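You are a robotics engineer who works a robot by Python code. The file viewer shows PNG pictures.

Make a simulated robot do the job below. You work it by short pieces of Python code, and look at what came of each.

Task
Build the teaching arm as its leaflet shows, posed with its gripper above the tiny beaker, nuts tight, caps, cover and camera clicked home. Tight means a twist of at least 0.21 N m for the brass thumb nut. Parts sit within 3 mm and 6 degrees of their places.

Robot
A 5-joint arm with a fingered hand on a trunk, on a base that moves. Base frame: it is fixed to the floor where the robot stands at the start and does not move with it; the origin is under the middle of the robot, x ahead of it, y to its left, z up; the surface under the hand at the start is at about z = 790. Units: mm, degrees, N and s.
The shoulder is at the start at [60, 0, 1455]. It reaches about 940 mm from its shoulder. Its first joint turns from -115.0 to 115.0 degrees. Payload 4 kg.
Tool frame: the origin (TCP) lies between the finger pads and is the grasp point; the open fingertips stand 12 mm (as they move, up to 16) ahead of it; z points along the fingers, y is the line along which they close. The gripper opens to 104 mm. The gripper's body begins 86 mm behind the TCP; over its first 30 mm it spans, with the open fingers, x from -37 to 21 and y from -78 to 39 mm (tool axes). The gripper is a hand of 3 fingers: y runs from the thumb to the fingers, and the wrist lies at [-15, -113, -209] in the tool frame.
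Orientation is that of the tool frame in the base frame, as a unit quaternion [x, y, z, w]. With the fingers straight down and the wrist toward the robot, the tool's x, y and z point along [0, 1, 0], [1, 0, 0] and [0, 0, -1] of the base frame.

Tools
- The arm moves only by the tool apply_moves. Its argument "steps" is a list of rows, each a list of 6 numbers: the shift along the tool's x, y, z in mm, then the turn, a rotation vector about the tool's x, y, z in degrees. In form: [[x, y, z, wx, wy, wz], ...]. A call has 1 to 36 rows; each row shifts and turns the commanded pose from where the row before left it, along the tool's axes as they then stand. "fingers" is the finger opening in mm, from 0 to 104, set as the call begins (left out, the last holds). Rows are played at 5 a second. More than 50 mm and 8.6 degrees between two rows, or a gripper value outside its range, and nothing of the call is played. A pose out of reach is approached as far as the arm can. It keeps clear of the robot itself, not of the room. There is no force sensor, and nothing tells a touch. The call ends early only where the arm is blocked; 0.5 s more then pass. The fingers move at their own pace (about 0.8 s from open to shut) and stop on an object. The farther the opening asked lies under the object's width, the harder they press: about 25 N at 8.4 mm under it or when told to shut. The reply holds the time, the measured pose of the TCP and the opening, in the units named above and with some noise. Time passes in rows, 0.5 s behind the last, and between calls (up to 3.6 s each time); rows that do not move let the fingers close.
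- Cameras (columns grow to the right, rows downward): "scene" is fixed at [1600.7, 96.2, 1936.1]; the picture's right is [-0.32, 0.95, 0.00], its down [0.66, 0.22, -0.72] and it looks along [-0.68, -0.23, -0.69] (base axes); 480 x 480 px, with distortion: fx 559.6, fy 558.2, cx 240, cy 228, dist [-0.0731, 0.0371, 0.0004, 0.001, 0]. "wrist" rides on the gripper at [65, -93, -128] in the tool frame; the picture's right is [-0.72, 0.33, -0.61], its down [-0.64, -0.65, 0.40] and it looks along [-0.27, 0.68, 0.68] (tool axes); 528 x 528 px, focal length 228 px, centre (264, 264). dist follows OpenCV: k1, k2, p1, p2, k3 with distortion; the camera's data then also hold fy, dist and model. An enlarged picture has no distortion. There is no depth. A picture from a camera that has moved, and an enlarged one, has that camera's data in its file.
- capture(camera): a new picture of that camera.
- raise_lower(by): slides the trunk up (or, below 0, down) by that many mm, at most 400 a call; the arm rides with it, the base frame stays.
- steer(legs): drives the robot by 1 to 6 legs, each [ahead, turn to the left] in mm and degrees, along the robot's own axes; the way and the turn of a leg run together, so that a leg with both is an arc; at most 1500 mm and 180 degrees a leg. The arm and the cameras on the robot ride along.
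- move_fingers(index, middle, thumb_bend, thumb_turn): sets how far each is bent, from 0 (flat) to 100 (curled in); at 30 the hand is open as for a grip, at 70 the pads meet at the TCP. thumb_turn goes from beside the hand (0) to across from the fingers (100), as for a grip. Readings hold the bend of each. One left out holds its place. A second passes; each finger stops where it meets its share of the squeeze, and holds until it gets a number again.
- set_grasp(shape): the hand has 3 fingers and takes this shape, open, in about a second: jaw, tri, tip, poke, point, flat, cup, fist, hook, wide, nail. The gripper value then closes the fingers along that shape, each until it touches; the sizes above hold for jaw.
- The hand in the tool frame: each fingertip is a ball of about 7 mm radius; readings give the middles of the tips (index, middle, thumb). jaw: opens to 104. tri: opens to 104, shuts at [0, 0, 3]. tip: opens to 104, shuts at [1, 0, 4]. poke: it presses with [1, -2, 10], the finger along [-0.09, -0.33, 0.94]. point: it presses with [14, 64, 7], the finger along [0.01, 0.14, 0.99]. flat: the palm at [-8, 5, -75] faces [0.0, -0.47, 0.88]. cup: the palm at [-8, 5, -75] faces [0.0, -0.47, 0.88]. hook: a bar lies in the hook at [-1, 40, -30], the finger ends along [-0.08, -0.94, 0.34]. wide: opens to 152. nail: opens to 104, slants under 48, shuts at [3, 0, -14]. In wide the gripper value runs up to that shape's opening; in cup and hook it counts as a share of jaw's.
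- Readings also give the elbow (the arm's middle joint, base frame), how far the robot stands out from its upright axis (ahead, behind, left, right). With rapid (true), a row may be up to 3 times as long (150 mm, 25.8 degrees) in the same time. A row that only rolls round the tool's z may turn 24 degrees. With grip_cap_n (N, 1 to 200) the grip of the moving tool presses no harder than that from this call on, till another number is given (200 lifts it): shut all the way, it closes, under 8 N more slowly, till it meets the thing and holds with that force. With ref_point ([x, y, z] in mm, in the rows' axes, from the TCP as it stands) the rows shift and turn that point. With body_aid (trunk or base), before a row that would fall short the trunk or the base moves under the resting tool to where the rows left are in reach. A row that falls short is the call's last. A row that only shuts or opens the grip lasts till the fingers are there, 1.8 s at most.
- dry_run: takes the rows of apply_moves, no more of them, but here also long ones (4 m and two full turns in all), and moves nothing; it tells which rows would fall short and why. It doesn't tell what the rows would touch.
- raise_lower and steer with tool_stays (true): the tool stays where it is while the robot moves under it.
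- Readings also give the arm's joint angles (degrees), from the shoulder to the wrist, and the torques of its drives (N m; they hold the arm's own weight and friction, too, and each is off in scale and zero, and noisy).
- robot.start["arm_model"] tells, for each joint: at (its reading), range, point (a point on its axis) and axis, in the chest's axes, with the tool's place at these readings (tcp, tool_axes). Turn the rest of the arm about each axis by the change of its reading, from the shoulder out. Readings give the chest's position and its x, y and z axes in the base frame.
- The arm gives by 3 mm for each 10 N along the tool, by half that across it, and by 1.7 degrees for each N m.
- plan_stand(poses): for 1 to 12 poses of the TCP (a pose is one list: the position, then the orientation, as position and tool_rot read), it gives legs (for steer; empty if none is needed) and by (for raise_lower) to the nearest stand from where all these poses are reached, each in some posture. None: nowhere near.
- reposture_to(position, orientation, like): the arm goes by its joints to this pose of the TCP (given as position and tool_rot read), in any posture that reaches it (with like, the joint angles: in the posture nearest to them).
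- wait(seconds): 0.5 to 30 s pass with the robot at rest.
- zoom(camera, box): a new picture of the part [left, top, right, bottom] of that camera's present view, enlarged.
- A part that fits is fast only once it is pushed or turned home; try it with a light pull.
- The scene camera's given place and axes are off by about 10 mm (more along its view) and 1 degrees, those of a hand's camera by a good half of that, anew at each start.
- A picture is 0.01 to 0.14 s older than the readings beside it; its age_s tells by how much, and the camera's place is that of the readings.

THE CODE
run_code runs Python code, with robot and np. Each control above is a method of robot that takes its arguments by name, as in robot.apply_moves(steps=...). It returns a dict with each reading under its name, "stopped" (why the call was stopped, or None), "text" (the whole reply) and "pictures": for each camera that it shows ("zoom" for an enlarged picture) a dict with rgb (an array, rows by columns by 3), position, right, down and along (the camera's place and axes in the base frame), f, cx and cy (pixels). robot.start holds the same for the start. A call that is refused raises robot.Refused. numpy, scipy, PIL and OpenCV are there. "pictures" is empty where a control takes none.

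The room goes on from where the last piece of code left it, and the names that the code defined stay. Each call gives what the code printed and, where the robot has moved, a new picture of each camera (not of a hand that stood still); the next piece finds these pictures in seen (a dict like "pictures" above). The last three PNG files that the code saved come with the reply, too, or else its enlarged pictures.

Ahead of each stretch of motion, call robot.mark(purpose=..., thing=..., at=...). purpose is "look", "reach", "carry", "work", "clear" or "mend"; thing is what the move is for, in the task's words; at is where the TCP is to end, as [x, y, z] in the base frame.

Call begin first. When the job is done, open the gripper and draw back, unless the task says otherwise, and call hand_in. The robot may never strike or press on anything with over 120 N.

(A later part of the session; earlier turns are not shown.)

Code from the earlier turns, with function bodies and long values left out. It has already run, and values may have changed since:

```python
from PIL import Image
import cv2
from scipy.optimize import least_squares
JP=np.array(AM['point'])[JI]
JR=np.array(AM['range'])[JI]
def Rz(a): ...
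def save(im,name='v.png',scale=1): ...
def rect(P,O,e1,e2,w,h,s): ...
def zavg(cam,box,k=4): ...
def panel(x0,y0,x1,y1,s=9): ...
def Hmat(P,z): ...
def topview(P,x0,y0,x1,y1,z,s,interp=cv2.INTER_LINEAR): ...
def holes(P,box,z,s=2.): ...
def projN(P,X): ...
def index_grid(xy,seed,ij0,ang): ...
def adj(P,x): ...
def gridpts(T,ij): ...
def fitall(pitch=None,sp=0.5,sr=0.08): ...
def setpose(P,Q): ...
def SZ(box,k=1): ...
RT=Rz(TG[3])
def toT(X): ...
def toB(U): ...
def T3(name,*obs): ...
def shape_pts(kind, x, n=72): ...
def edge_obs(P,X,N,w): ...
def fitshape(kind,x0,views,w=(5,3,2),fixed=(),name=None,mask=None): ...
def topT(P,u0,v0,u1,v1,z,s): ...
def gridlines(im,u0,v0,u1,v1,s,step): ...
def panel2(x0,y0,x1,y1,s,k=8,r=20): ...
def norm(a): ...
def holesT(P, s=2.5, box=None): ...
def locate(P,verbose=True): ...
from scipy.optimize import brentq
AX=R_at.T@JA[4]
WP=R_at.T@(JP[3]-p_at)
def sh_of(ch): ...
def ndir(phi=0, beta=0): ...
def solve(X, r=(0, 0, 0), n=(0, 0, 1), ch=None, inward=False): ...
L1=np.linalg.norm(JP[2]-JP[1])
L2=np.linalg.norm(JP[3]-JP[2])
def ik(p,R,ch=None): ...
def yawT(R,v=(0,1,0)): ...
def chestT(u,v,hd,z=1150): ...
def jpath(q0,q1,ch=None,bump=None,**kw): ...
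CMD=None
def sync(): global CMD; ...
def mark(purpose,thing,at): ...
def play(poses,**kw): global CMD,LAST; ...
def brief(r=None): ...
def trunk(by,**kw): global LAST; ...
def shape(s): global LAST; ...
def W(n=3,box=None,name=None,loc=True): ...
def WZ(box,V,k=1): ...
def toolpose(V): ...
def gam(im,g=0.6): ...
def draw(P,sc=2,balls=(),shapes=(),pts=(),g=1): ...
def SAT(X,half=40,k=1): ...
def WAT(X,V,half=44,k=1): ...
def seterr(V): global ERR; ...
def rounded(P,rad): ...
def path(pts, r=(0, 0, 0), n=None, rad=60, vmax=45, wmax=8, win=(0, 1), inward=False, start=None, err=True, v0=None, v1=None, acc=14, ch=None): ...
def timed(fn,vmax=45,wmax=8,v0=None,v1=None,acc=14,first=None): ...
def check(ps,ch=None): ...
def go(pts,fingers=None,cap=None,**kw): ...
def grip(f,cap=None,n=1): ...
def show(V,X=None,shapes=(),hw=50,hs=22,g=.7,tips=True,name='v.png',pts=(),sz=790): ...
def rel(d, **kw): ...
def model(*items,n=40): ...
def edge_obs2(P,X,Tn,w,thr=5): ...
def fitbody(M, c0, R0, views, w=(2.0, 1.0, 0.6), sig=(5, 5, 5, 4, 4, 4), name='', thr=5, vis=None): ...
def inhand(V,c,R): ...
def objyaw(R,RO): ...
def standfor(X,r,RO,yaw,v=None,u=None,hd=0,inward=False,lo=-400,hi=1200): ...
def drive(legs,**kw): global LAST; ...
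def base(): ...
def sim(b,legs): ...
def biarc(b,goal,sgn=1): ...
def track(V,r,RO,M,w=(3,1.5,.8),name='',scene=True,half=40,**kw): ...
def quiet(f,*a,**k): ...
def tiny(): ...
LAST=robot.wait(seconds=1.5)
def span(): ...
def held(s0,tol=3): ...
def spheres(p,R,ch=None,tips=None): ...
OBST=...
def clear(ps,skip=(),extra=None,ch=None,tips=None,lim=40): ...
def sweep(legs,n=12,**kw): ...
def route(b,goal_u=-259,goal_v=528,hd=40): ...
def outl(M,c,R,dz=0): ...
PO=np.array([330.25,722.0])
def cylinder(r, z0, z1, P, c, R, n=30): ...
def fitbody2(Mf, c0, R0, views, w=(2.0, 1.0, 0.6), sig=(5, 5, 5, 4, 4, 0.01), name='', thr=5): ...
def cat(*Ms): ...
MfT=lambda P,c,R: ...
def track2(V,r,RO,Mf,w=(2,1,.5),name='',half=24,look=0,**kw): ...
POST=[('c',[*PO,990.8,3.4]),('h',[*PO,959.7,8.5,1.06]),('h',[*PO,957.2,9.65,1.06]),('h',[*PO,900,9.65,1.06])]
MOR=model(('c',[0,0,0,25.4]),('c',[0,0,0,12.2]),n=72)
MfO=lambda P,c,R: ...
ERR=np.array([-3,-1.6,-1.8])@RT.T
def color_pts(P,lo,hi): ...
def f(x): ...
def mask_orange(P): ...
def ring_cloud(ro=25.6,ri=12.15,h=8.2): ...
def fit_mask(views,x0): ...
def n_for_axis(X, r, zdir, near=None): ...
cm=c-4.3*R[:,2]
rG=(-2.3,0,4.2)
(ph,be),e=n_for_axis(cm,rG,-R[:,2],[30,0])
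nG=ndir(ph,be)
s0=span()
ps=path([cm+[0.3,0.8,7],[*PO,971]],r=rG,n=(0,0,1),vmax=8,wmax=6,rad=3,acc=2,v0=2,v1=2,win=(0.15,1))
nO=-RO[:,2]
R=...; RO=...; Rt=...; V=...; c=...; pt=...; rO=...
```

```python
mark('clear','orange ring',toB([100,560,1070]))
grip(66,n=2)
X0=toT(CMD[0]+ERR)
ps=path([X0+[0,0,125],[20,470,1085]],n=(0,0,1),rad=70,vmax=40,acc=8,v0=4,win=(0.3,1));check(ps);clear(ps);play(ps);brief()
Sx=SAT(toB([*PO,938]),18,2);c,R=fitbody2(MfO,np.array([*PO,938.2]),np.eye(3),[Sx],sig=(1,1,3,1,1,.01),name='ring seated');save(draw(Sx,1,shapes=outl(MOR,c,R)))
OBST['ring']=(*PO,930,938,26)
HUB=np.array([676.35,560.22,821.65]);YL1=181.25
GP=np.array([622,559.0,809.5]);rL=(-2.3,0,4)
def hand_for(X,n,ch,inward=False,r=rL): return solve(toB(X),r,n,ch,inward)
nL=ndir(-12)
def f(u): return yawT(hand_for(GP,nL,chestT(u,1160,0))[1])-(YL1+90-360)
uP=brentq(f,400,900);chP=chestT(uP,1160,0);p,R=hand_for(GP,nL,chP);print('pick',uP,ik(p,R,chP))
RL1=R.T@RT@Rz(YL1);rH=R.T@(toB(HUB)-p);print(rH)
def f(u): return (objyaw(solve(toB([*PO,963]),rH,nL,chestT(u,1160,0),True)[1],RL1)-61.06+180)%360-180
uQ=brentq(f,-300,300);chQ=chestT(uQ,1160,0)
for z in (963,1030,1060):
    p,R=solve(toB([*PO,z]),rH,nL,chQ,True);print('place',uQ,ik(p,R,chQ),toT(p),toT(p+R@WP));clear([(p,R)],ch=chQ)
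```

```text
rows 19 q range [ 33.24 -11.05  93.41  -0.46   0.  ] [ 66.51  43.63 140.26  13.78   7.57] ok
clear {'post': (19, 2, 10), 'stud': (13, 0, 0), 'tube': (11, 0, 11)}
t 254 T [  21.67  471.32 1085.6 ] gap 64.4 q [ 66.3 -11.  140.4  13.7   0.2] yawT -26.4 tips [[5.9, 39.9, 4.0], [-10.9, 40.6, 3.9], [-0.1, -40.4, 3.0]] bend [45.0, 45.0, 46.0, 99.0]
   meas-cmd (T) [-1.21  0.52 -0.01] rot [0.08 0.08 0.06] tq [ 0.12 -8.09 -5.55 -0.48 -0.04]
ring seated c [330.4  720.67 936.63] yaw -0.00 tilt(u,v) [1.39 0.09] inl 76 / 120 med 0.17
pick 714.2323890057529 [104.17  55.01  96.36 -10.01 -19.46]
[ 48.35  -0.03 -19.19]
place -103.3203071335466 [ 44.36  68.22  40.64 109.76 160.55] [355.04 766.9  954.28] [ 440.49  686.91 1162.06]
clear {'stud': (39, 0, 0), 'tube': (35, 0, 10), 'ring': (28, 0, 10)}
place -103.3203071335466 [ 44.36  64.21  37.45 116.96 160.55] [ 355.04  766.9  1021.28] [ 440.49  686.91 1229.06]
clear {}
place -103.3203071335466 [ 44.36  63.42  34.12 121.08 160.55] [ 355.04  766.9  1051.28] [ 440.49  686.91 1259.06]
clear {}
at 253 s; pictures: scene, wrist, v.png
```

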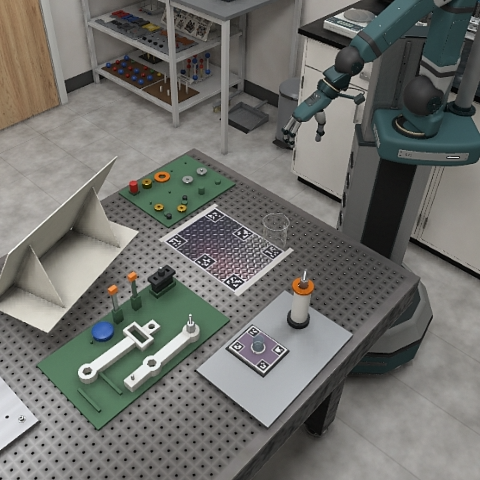

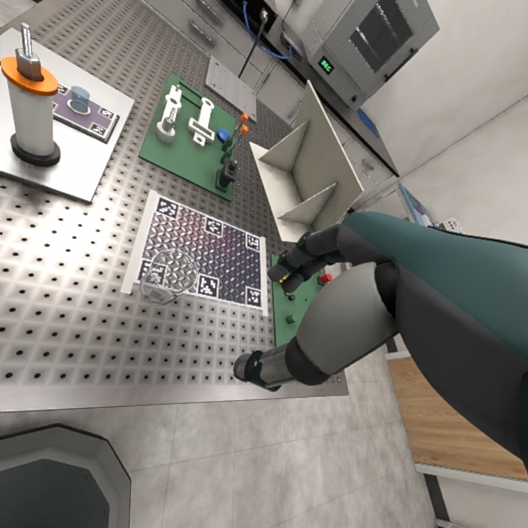

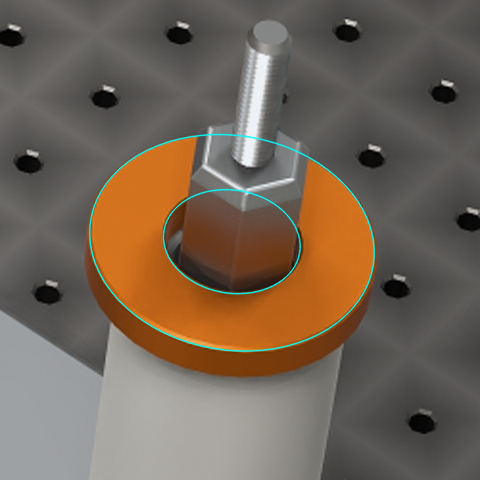

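```python
import inspect
names=['mark','shape','trunk','drive','base','sim','biarc','route','sweep','grip','span','held','brief','sync','ndir','solve','ik','fk','chestT','chest_of','yawT','objyaw','standfor','n_for_axis','path','go','rel','jpath','timed','play','check','clear','W','seterr','toolpose','SAT','WAT','SZ','show','draw','topT','gridlines','tri','bp','proj','projN','fitshape','model','cat','cylinder','fitbody','fitbody2','inhand','track','track2','outl','save','tiny']
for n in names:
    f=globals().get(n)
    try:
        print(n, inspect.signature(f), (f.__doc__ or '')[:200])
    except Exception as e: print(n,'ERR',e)
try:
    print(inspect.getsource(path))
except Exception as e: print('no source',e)
print(OBST)
tiny()
```

```text
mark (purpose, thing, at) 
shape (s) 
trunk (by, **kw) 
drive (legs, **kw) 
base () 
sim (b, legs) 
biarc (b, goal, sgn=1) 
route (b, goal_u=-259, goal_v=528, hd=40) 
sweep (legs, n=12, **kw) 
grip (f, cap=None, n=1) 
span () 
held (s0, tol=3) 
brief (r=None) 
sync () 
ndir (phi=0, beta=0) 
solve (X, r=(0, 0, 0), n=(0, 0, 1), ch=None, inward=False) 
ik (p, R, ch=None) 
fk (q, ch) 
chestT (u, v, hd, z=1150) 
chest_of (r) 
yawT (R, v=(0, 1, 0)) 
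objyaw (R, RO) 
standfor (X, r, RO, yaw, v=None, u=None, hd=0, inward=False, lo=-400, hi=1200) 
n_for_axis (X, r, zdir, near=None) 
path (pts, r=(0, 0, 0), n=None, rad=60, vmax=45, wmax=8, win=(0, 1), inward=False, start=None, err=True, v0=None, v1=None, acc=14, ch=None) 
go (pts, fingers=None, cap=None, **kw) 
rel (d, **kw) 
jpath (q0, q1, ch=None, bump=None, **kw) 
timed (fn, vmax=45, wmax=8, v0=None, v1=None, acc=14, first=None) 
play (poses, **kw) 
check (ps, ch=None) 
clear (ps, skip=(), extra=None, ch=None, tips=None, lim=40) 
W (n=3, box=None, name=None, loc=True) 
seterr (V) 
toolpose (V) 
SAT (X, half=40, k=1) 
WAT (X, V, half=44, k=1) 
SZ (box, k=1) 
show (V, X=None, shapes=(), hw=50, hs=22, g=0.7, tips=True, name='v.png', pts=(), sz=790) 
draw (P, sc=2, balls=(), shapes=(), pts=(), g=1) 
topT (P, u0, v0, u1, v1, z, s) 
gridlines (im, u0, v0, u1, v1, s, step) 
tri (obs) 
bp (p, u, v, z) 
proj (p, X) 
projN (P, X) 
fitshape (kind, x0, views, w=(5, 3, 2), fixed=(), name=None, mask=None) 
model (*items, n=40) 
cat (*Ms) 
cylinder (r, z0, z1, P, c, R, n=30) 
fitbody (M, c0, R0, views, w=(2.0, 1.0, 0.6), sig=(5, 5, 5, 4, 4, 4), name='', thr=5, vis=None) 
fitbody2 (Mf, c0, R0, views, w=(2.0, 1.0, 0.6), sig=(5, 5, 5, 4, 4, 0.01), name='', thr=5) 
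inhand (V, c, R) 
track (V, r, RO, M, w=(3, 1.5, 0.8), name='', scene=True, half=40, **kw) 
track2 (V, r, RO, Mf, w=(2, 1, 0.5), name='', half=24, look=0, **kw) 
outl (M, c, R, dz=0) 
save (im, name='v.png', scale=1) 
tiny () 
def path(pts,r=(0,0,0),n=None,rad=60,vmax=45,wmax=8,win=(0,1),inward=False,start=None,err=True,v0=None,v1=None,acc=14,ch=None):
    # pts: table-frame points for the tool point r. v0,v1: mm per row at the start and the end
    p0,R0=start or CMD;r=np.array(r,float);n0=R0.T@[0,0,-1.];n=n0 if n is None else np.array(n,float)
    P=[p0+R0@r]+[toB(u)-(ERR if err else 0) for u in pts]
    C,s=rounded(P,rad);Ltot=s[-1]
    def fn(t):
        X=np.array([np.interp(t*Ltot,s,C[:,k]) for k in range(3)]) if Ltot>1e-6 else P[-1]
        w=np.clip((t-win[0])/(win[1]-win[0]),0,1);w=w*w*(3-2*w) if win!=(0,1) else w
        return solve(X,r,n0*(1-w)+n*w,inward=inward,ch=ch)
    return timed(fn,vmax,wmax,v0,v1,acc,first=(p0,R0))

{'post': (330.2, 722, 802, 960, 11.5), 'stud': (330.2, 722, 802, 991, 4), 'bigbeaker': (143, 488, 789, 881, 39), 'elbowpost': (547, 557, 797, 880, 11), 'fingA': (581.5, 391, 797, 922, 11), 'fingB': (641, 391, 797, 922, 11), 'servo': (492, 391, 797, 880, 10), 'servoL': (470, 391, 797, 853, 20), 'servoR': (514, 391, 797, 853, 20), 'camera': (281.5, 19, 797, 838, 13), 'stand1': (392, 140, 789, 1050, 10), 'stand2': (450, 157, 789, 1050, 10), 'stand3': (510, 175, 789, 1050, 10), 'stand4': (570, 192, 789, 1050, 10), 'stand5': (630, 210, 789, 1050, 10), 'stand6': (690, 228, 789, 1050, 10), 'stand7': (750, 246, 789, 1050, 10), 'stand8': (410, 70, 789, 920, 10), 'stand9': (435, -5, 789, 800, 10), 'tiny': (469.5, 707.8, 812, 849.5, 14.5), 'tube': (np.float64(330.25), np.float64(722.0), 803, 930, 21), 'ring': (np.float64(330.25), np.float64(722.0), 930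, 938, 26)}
at 253 s; pictures: none.png
```

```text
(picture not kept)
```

```python
tiny()
```

```text
at 253 s; pictures: none.png
```

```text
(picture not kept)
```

```python
tiny()
```

```text
at 253 s; pictures: none.png
```

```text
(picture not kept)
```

```python
P=SZ([0,0,480,480],1)
a=cv2.resize(gam(P['rgb'],.8),None,fx=2,fy=2,interpolation=cv2.INTER_CUBIC)
save(a,'scene.png')
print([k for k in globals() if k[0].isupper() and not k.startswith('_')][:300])
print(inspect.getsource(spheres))
print(JR, L1,L2, WP, AX, JP)
brief()
import os;print(os.listdir('.'))
```

```text
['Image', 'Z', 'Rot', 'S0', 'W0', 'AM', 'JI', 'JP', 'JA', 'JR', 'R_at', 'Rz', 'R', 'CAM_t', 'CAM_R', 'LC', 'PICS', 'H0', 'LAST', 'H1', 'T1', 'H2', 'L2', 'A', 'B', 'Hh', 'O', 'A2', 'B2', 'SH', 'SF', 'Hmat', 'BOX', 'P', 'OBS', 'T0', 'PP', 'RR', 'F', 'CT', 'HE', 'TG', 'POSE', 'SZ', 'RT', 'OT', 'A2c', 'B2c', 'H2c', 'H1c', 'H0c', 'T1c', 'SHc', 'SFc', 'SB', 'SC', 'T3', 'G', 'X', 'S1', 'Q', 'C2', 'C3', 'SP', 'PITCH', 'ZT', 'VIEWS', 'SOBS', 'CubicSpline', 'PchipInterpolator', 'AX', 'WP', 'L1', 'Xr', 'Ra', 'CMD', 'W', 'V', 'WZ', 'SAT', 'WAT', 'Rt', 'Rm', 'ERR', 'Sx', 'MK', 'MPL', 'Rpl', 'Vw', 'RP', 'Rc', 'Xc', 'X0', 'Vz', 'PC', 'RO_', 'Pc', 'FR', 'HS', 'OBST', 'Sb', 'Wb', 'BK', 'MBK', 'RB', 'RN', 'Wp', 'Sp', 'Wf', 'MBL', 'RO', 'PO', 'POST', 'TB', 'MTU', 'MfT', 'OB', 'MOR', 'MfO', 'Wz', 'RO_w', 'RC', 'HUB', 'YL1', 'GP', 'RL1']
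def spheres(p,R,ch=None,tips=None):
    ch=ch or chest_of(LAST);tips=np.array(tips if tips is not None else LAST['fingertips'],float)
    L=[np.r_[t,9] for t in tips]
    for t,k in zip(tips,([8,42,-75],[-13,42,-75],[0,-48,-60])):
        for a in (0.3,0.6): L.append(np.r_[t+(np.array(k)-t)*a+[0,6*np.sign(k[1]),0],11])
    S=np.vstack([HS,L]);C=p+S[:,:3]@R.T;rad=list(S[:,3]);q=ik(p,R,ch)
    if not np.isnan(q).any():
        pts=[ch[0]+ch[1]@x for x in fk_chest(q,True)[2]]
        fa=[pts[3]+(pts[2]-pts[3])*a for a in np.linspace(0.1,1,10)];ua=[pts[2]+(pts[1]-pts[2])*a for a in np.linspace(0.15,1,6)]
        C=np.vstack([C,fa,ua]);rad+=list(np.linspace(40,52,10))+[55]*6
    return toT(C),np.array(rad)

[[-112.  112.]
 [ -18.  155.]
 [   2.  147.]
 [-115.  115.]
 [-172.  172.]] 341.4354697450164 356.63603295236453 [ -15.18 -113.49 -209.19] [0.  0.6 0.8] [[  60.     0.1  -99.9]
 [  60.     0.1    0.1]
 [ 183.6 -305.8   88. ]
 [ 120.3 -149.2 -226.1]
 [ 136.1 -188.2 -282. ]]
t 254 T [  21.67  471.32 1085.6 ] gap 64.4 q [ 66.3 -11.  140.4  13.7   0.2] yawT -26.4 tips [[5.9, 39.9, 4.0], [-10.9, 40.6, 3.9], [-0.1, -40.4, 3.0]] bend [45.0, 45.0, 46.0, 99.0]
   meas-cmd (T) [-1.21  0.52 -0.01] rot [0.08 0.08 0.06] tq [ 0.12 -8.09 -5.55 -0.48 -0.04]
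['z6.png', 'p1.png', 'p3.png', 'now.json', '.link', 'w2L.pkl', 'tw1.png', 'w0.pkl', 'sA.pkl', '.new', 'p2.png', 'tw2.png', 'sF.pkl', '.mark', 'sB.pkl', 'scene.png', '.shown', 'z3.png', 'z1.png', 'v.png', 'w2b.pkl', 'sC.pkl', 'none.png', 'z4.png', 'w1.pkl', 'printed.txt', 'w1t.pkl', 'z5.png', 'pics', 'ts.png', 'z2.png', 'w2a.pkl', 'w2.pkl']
at 253 s; pictures: scene.png
```

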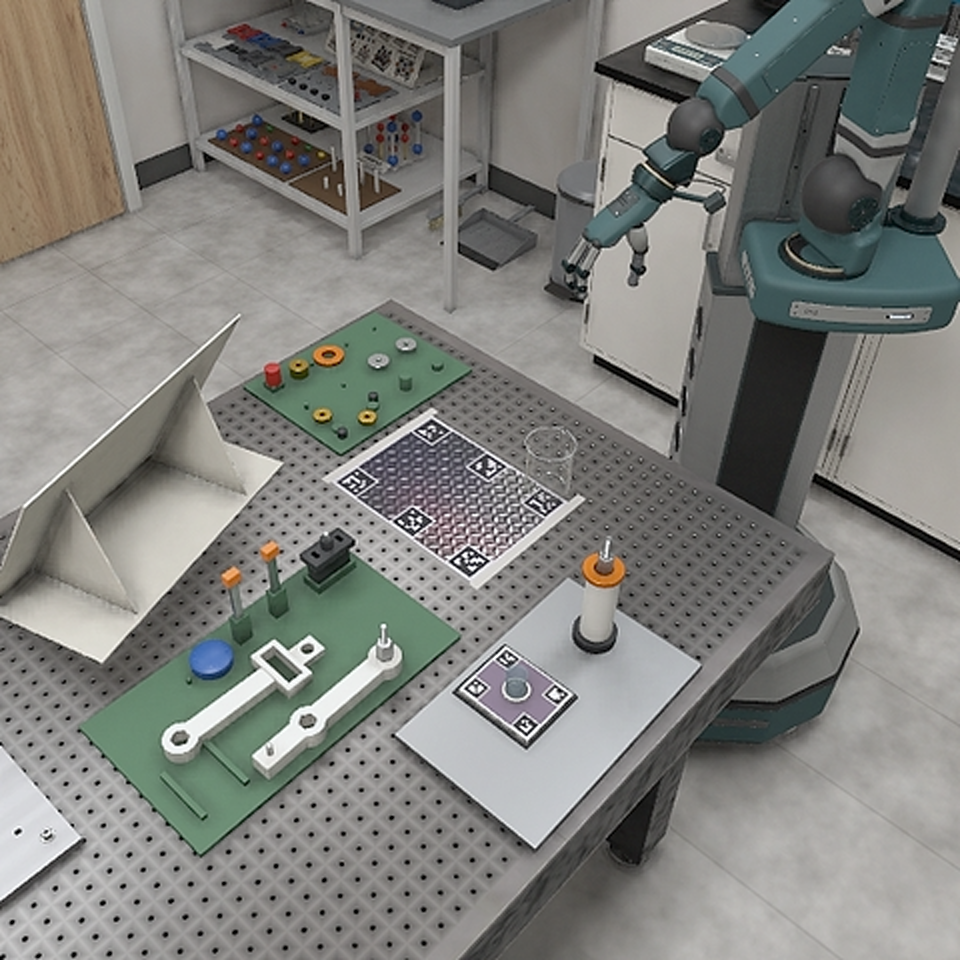

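```python
import glob
for f in sorted(glob.glob('*.png'))+sorted(glob.glob('pics/*'))[:10]:
    try: print(f, Image.open(f).size, os.path.getmtime(f))
    except Exception as e: print(f,e)
print(os.getcwd())
for n in ['p1.png','p2.png','p3.png']:
    Image.open(n).save('r_'+n)
```

```text
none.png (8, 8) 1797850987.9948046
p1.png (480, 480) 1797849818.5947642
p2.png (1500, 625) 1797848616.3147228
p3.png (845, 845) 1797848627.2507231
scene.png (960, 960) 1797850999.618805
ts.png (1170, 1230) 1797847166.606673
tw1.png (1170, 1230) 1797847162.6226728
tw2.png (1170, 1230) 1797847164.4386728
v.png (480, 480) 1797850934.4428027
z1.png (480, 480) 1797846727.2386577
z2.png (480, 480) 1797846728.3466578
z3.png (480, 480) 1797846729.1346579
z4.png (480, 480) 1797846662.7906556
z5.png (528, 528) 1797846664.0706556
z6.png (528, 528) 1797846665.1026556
pics/000_scene.json cannot identify image file 'pics/000_scene.json'
pics/000_scene.png (480, 480) 0.0
pics/000_wrist.json cannot identify image file 'pics/000_wrist.json'
pics/000_wrist.png (528, 528) 0.0
pics/001_scene.json cannot identify image file 'pics/001_scene.json'
pics/001_scene.png (480, 480) 0.0
pics/001_wrist.json cannot identify image file 'pics/001_wrist.json'
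pics/001_wrist.png (528, 528) 0.0
pics/002_zoom.json cannot identify image file 'pics/002_zoom.json'
pics/002_zoom.png (480, 480) 0.0
/workdir/runs/start0
at 253 s; pictures: r_p1.png, r_p2.png, r_p3.png
```

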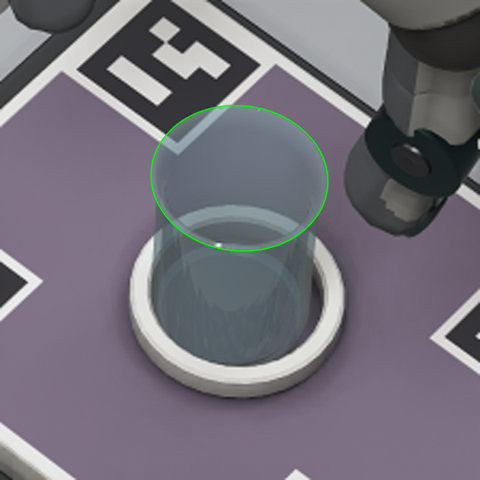

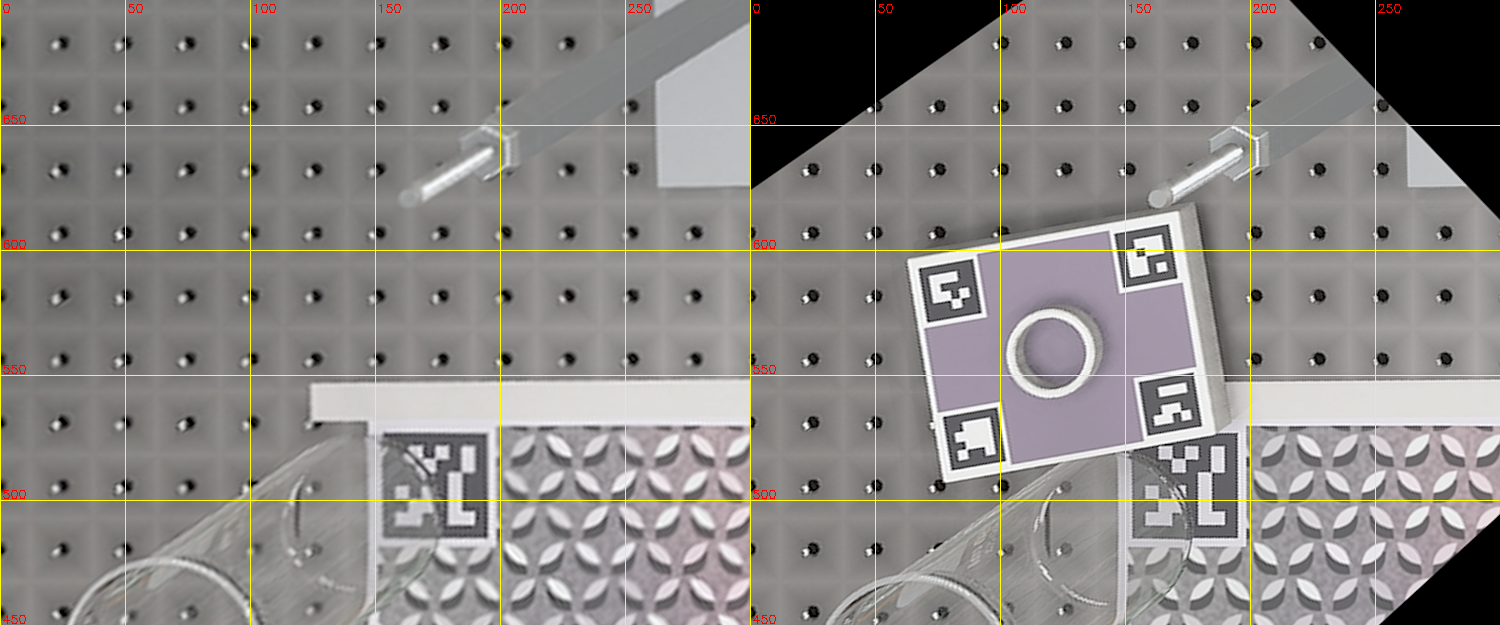

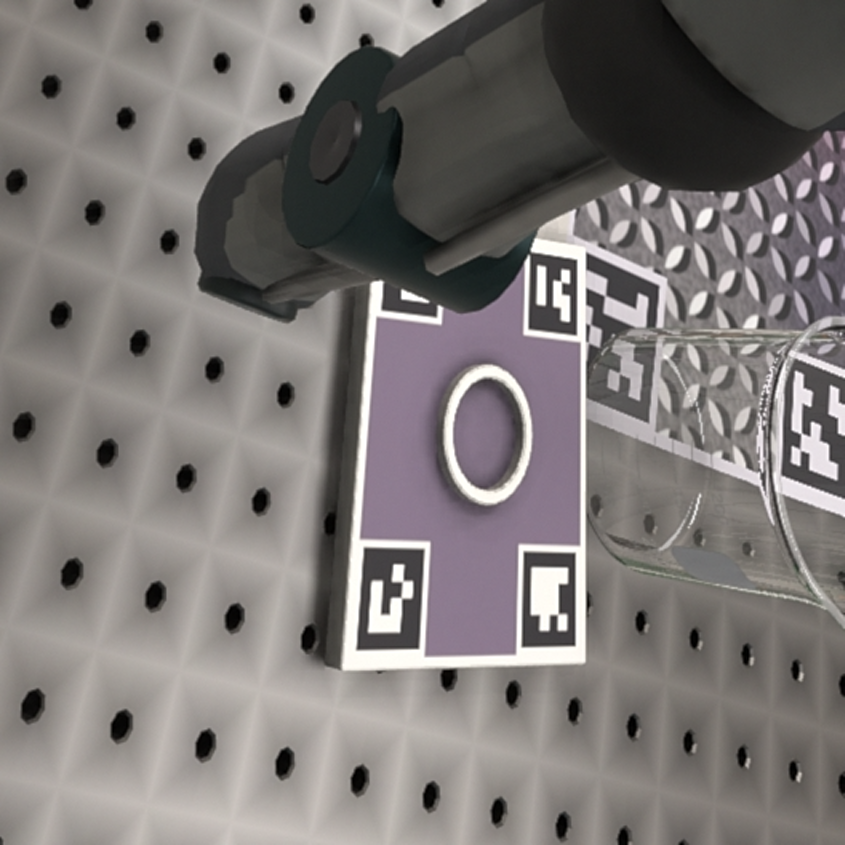

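```python
print(rL,nL,rH,RL1,GP,HUB,YL1)
for phi in (-20,-12,-5,0):
  n=ndir(phi)
  # pick stand
  def f(u):
      p,R=solve(toB(GP),rL,n,chestT(u,1160,0));return (yawT(R)-(YL1-270)+180)%360-180
  u0=brentq(f,200,1200);p,R=solve(toB(GP),rL,n,chestT(u0,1160,0))
  RO_=R.T@RT@Rz(YL1);rh=R.T@(toB(HUB)-p)
  print('phi',phi,'pick u',round(u0),'q',ik(p,R,chestT(u0,1160,0)),ik(p,R,chestT(u0,1160,0,1300)))
  for v in (1160,):
    u1=standfor([*PO,962.5],rh,RO_,61.06,v=v,hd=0,inward=True,lo=-700,hi=300)
    for z in (1150,1250,1300,1400):
      ch=chestT(u1,v,0,z)
      print('   place u',round(u1),'z',z,[ik(*solve(toB([*PO,zz]),rh,-RO_[:,2],ch,True),ch).round(0) for zz in (962.5,1040)])
tiny()
```

```text
(-2.3, 0, 4) [0.21 0.   0.98] [ 48.35  -0.03 -19.19] [[-0.98  0.   -0.21]
 [ 0.    1.    0.  ]
 [ 0.21 -0.   -0.98]] [622.  559.  809.5] [676.35 560.22 821.65] 181.25
phi -20 pick u 828 q [113.16  58.59  89.38  -9.34 -31.17] [113.16  80.83  73.39 -15.59 -31.17]
   place u -5 z 1150 [array([ 53.,  56.,  66.,  99., 149.]), array([ 53.,  49.,  64., 107., 149.])]
   place u -5 z 1250 [array([ 53.,  66.,  64.,  91., 149.]), array([ 53.,  58.,  66.,  97., 149.])]
   place u -5 z 1300 [array([ 53.,  72.,  60.,  89., 149.]), array([ 53.,  63.,  65.,  93., 149.])]
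   place u -5 z 1400 [array([ 53.,  88.,  46.,  87., 149.]), array([ 53.,  76.,  58.,  88., 149.])]
phi -12 pick u 714 q [104.17  55.01  96.36 -10.01 -19.46] [104.17  77.35  81.49 -17.47 -19.46]
   place u -103 z 1150 [array([ 44.,  68.,  41., 110., 161.]), array([ 44.,  64.,  37., 118., 161.])]
   place u -103 z 1250 [array([ 44.,  79.,  37., 103., 161.]), array([ 44.,  70.,  41., 108., 161.])]
   place u -103 z 1300 [array([ 44.,  87.,  29., 103., 161.]), array([ 44.,  75.,  39., 104., 161.])]
   place u -103 z 1400 [array([nan, nan, nan, nan, nan]), array([ 44.,  92.,  22., 105., 161.])]
phi -5 pick u 611 q [ 95.35  53.51  99.45 -10.25  -8.27] [ 95.35  76.    84.92 -18.21  -8.27]
   place u -238 z 1150 [array([nan, nan, nan, nan, nan]), array([nan, nan, nan, nan, nan])]
   place u -238 z 1250 [array([nan, nan, nan, nan, nan]), array([nan, nan, nan, nan, nan])]
   place u -238 z 1300 [array([nan, nan, nan, nan, nan]), array([nan, nan, nan, nan, nan])]
   place u -238 z 1400 [array([nan, nan, nan, nan, nan]), array([nan, nan, nan, nan, nan])]
phi 0 pick u 536 q [ 88.75  53.41  99.8  -10.21  -0.  ] [ 88.75  75.93  85.26 -18.2   -0.  ]
   place u -383 z 1150 [array([nan, nan, nan, nan, nan]), array([nan, nan, nan, nan, nan])]
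   place u -383 z 1250 [array([nan, nan, nan, nan, nan]), array([nan, nan, nan, nan, nan])]
   place u -383 z 1300 [array([nan, nan, nan, nan, nan]), array([nan, nan, nan, nan, nan])]
   place u -383 z 1400 [array([nan, nan, nan, nan, nan]), array([nan, nan, nan, nan, nan])]
at 253 s; pictures: none.png
```

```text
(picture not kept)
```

```python
phiL=-18;nL=ndir(phiL)
def pickstand(GP,r,n,yaw,v,hd,lo=0,hi=1300):
    def f(u):
        p,R=solve(toB(GP),r,n,chestT(u,v,hd));return (yawT(R)-yaw+180)%360-180
    u0=brentq(f,lo,hi);p,R=solve(toB(GP),r,n,chestT(u0,v,hd));return u0,ik(p,R,chestT(u0,v,hd))
u0,q=pickstand(GP,rL,nL,YL1-270,1160,-3);print(u0,q)
b=base();print(b)
def routeNL(b,goal,R=400):
    l1=[0,90-b[2]];t=goal[2]-90
    def f(x): return (sim(b,[l1,[x[0],0],[R*np.radians(-t),t],[x[1],0]])-goal)[:2]
    x=least_squares(f,[150,500]).x;return [l1,[x[0],0],[R*np.radians(-t),t],[x[1],0]]
legs=routeNL(b,np.array([u0,1160,-3]));print(legs)
sweep(legs)
def legdist(legs,b=None):
    b=base() if b is None else b;m=1e9;mc=1e9
    for a,t in legs:
        for s in np.linspace(0,1,30):
            g=sim(b,[[a*s,t*s]]);m=min(m,min(np.hypot(g[0]-u,g[1]-v) for u in(70,152) for v in(703,783)))
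            mc=min(mc,np.hypot(max(-37-g[0],0),max(g[1]-871,0)))
        b=sim(b,[[a,t]])
    print('min dist to leg %.0f, to table edge %.0f'%(m,mc))
legdist(legs)
tiny()
```

```text
799.2172180130848 [108.05  57.17  92.29 -10.04 -28.37]
[-370.71  587.49   40.19]
[[0, np.float64(49.807256439518625)], [np.float64(212.3129842185863), 0], [np.float64(649.2624817418906), np.float64(-93.0)], [np.float64(750.0174232627498), 0]]
sweep clearance 105 at [ 118.32 1195.68   -3.  ] end [ 799.22 1160.     -3.  ]
min dist to leg 410, to table edge 289
at 253 s; pictures: none.png
```

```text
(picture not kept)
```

```python
mark('reach','upper link (link 1)',toB(GP))
b=drive(legs);brief()
V=W();pt,Rt=seterr(V)
save(V,'v.png',0.6)
```

```text
base [ 801.02 1155.16   -4.01] stopped None
t 265 T [1003.84  794.87 1084.7 ] gap 64.4 q [ 66.3 -10.8 140.3  13.7   0.1] yawT -70.6 tips [[5.9, 39.9, 4.0], [-10.9, 40.6, 3.9], [-0.1, -40.4, 3.0]] bend [45.0, 45.0, 46.0, 99.0]
   meas-cmd (T) [0. 0. 0.] rot [0. 0. 0.] tq [-0.23 -8.65 -5.5  -0.58  0.03]
locate n 212 rms 0.15 shift(T) [-3.64 -1.34 -0.85] rot [-0.07  0.01 -0.02]
true T [1001.09  791.68 1084.67] ERR(T) [-2.75 -3.19 -0.03] rot err(T) [0.14 0.03 0.01]
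at 265 s; pictures: scene, wrist, v.png
```

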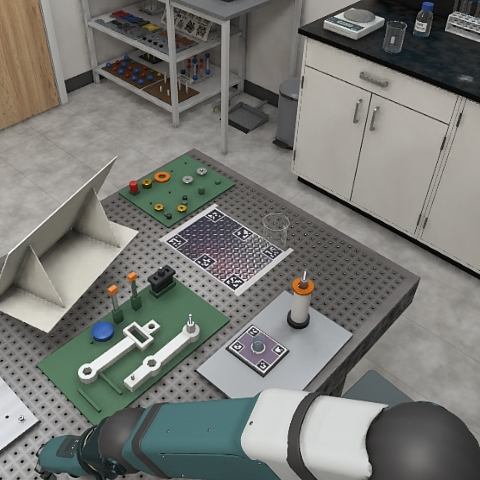

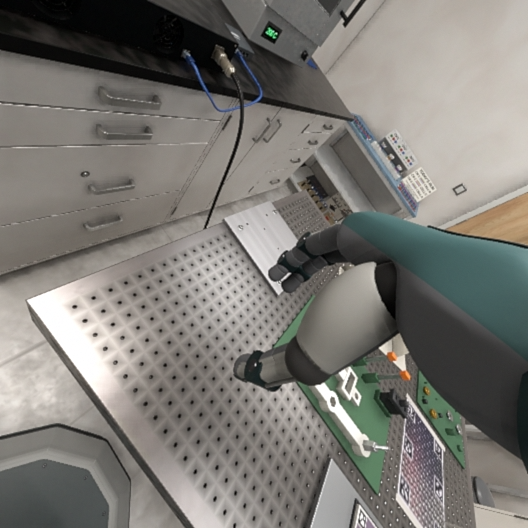

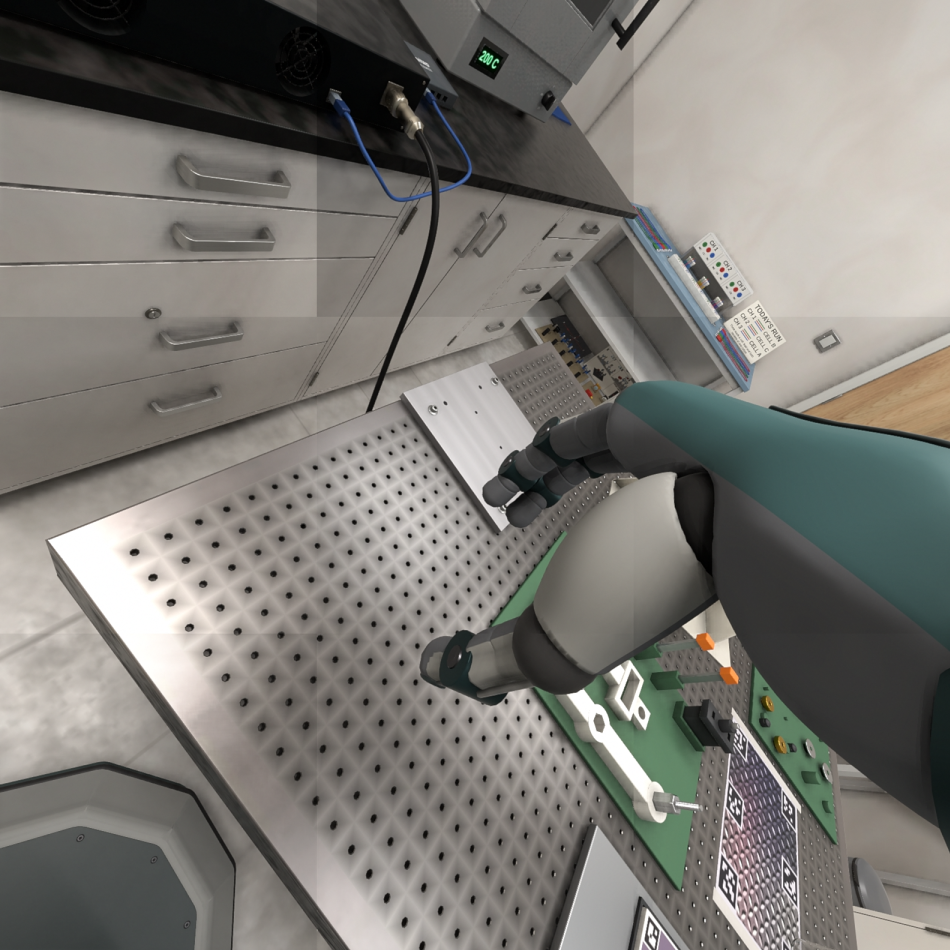

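```python
def phi_for(X,r,yaw,beta=0,inward=False,lo=-55,hi=55):
    return brentq(lambda f:(yawT(solve(toB(X)-ERR,r,ndir(f,beta),inward=inward)[1])-yaw+180)%360-180,lo,hi)
phiL=phi_for(GP,rL,YL1-270);nL=ndir(phiL);print(phiL)
H=GP+[0,0,52]
ps=path([GP+[40,25,170],H],r=rL,n=nL,rad=120,win=(0,0.8));check(ps);clear(ps)
play(ps,fingers=48);brief()
V=W();pt,Rt=seterr(V)
def link1_model():
    # body axes: origin hub top centre, x toward the elbow
    M=[model(('h',[0,0,0,20.15/2,0]),n=48)]
    t=np.radians(np.r_[np.linspace(50,130,16),np.linspace(230,310,16)])
    M.append((np.c_[21*np.cos(t),21*np.sin(t),0*t],np.c_[-np.sin(t),np.cos(t),0*t]))
    return cat(*M)
sh=[('h',[*HUB,20.15/2,YL1]),('c',[*HUB,21]),('r',[*(HUB+Rz(YL1)@[60,0,0]),45,14,YL1])]
show(V,GP+[15,0,12],sh,hw=110,hs=40);
```

```text
-18.32733249067948
rows 16 q range [ 66.43 -11.14  97.3   -7.33 -28.83] [107.2   49.33 140.69  13.44   0.15] ok
clear {}
t 269 T [627.13 560.98 866.  ] gap 47.9 q [107.2  49.3  97.   -6.9 -29.2] yawT -88.4 tips [[6.1, 30.7, 4.0], [-11.4, 31.3, 4.4], [0.4, -32.2, 3.4]] bend [52.0, 51.0, 52.0, 100.0]
   meas-cmd (T) [-1.05 -1.28  1.39] rot [0.2  0.12 0.38] tq [  0.01 -27.08  -4.6   -0.66  -0.02]
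locate n 26 rms 0.83 shift(T) [-1.08  1.57  0.53] rot [0.26 0.38 0.26]
true T [625.92 561.43 866.52] ERR(T) [-2.27 -0.84  1.91] rot err(T) [-0.4  -0.    0.33]
at 269 s; pictures: scene, wrist, v.png
```

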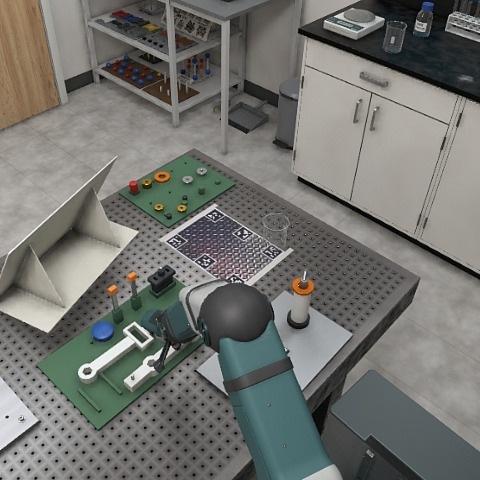

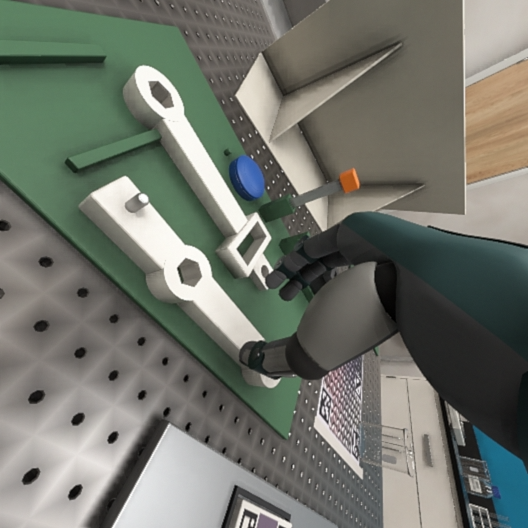

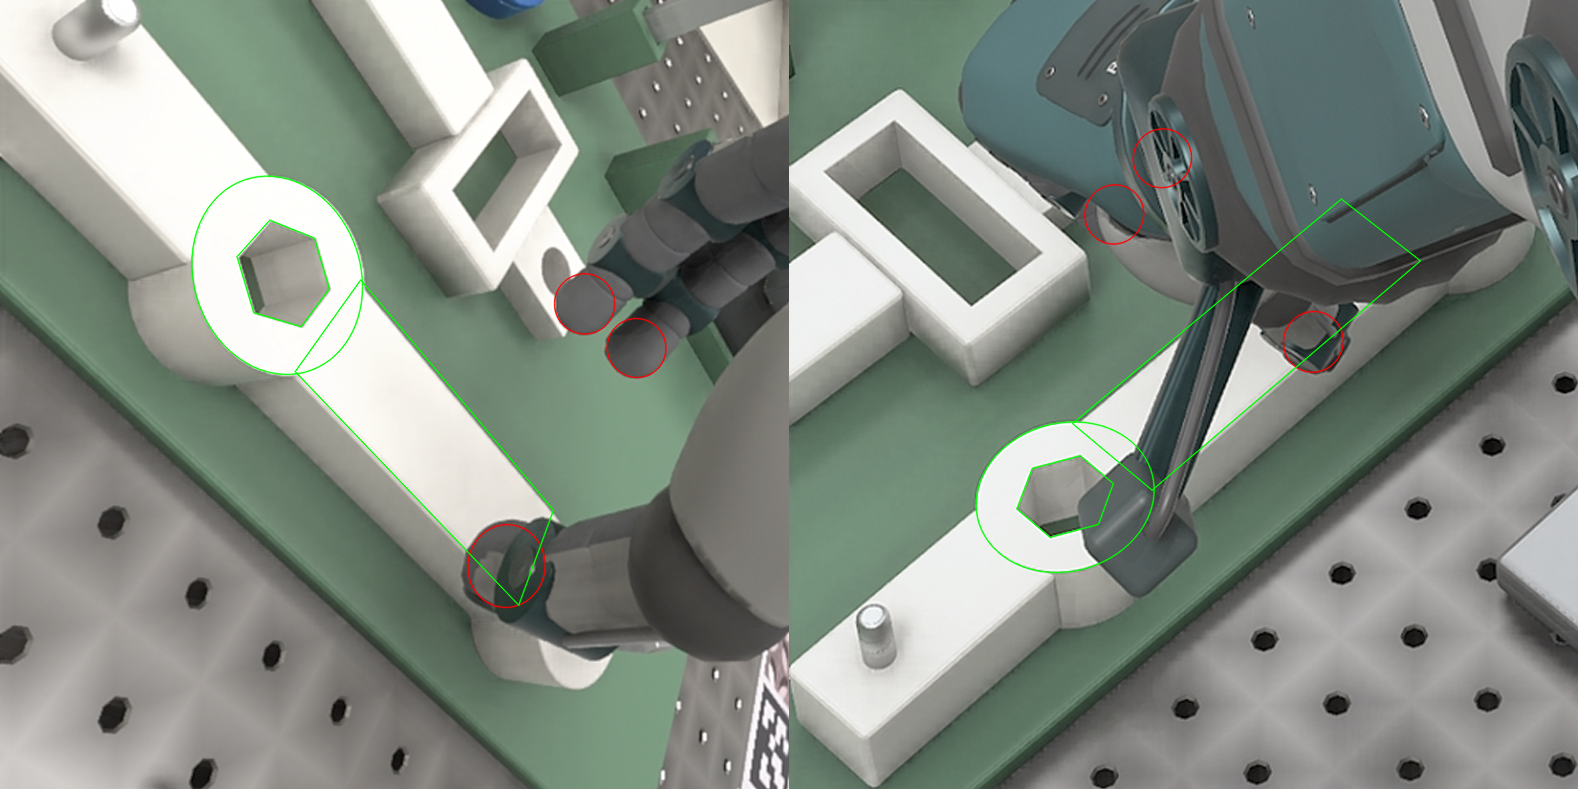

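```python
Wz=WAT(toB(HUB+[0,0,0]),V,110,2)
Sz=SAT(toB(HUB+[10,0,0]),40,2)
a=gridlines(topT(V,580,520,770,600,821.65,7),580,520,770,600,7,10)
b=gridlines(topT(Sz,580,520,770,600,821.65,7),580,520,770,600,7,10)
save(np.vstack([a,b]))
```

```text
at 269 s; pictures: v.png
```

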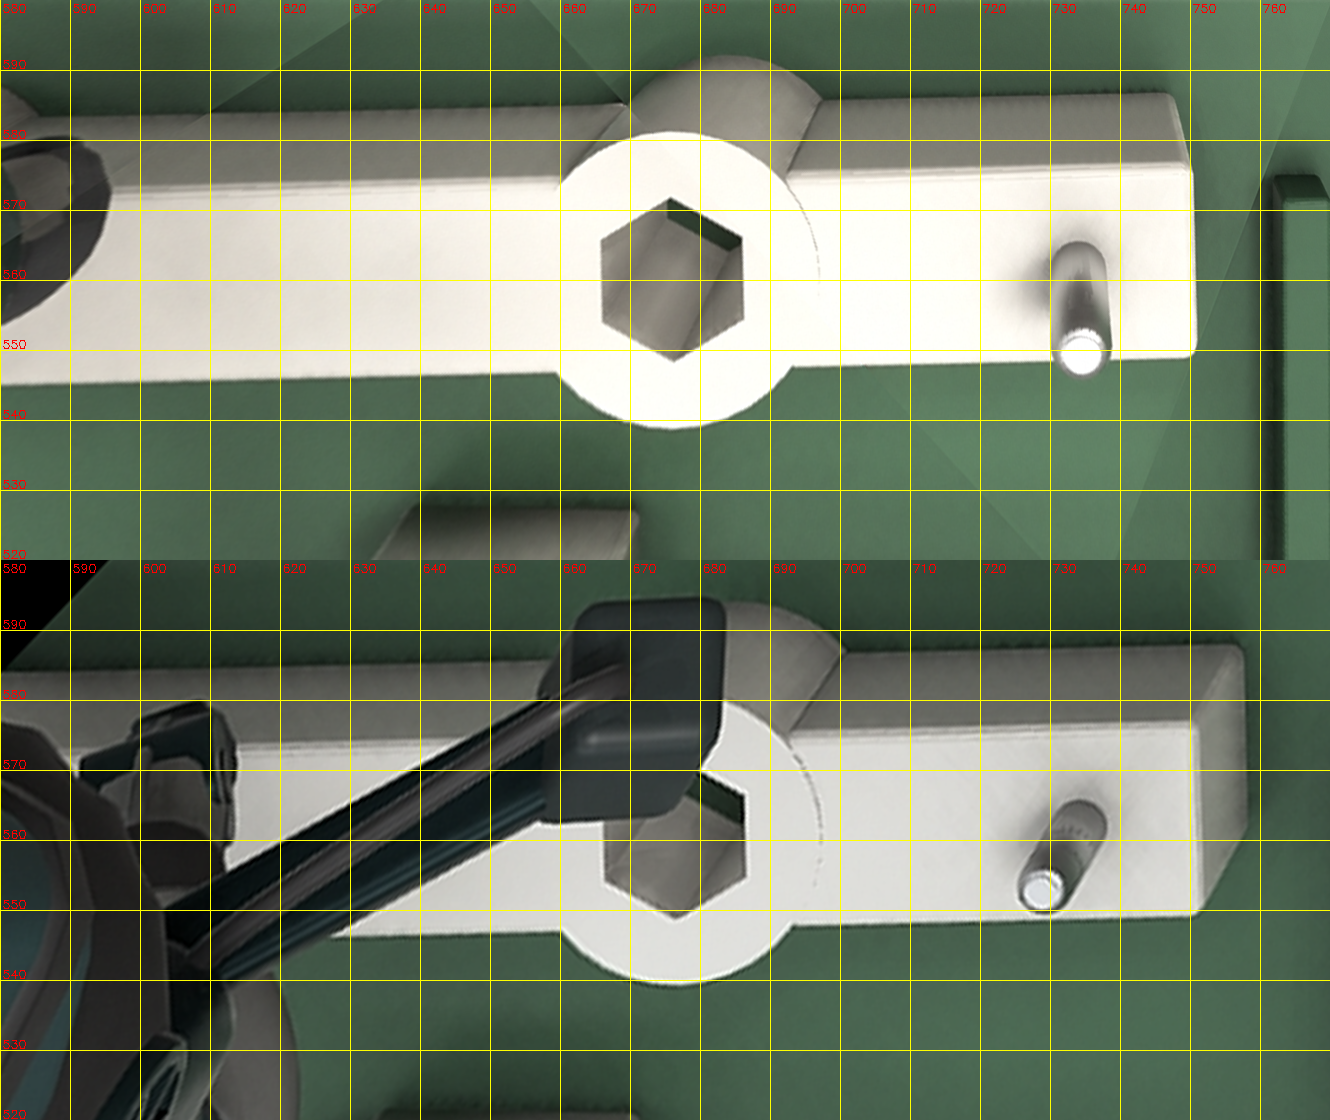

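```python
C=toT(V['position']);print(C, toT(Sz['position']))
for Cc,vt,vb in((C,574.7,585.3),(toT(Sz['position']),574.7,585.3)):
    h=Cc[2]-821.65;print('depth',h*((Cc[1]-vt)/(Cc[1]-vb)-1))
def line(a,b,n):
    a=np.array(a,float);b=np.array(b,float);t=np.linspace(0,1,n)[:,None];return a+(b-a)*t,np.tile((b-a)/np.linalg.norm(b-a),(n,1))
def L1model(side=1):
    # side: +1 if the camera sees the body's -y flank (as on the tray)
    return cat(link1_model(),line([22,13.6,-.4],[60,13.6,-.4],20),line([-22,13.6,-.4],[-72,13.6,-.4],25),line([-74.2,-12,-.4],[-74.2,12,-.4],12),line([22,-13.2,-.3],[60,-13.2,-.3],10),line([-22,-13.2,-.3],[-72,-13.2,-.3],12))
ML1=L1model()
c,R=fitbody(ML1,HUB,Rz(YL1),[V,Sz],name='link1')
pt,Rt=toolpose(V)
print('grip point now',toT(pt+Rt@np.array(rL)),'tips',[toT(pt+Rt@np.array(t)) for t in LAST['fingertips']])
tiny()
```

```text
[730.07 658.48 963.29] [1105.11 1190.79 1929.03]
depth 20.515986169261573
depth 19.386330527015044
link1 c [676.49 560.97 822.52] yaw -178.64 tilt(u,v) of its z [ 0.07 -1.22] inl 195 / 318 med 0.12
grip point now [622.48 561.31 863.44] tips [array([631.3 , 530.82, 861.01]), array([614.58, 529.8 , 866.14]), array([624.34, 593.57, 862.94])]
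at 269 s; pictures: none.png
```

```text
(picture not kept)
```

```python
sh=[('c',[*HUB[:2],z,21]) for z in (821.65,800,796.85)]+[('r',[*(HUB+Rz(YL1)@[-48,0,0])[:2],z,26.3,13.75,YL1]) for z in (821.65,800,796.85)]
a=WAT(toB(HUB+[35,10,-15]),V,75,2);b=SAT(toB(HUB+[40,10,-12]),24,2)
save(np.vstack([np.hstack([draw(a,1.5,g=.6)[:780,:780],draw(b,1.65,g=.6)[:780,:780]]),np.hstack([draw(a,1.5,(),sh,g=.6)[:780,:780],draw(b,1.65,(),sh,g=.6)[:780,:780]])]))
```

```text
at 269 s; pictures: v.png
```

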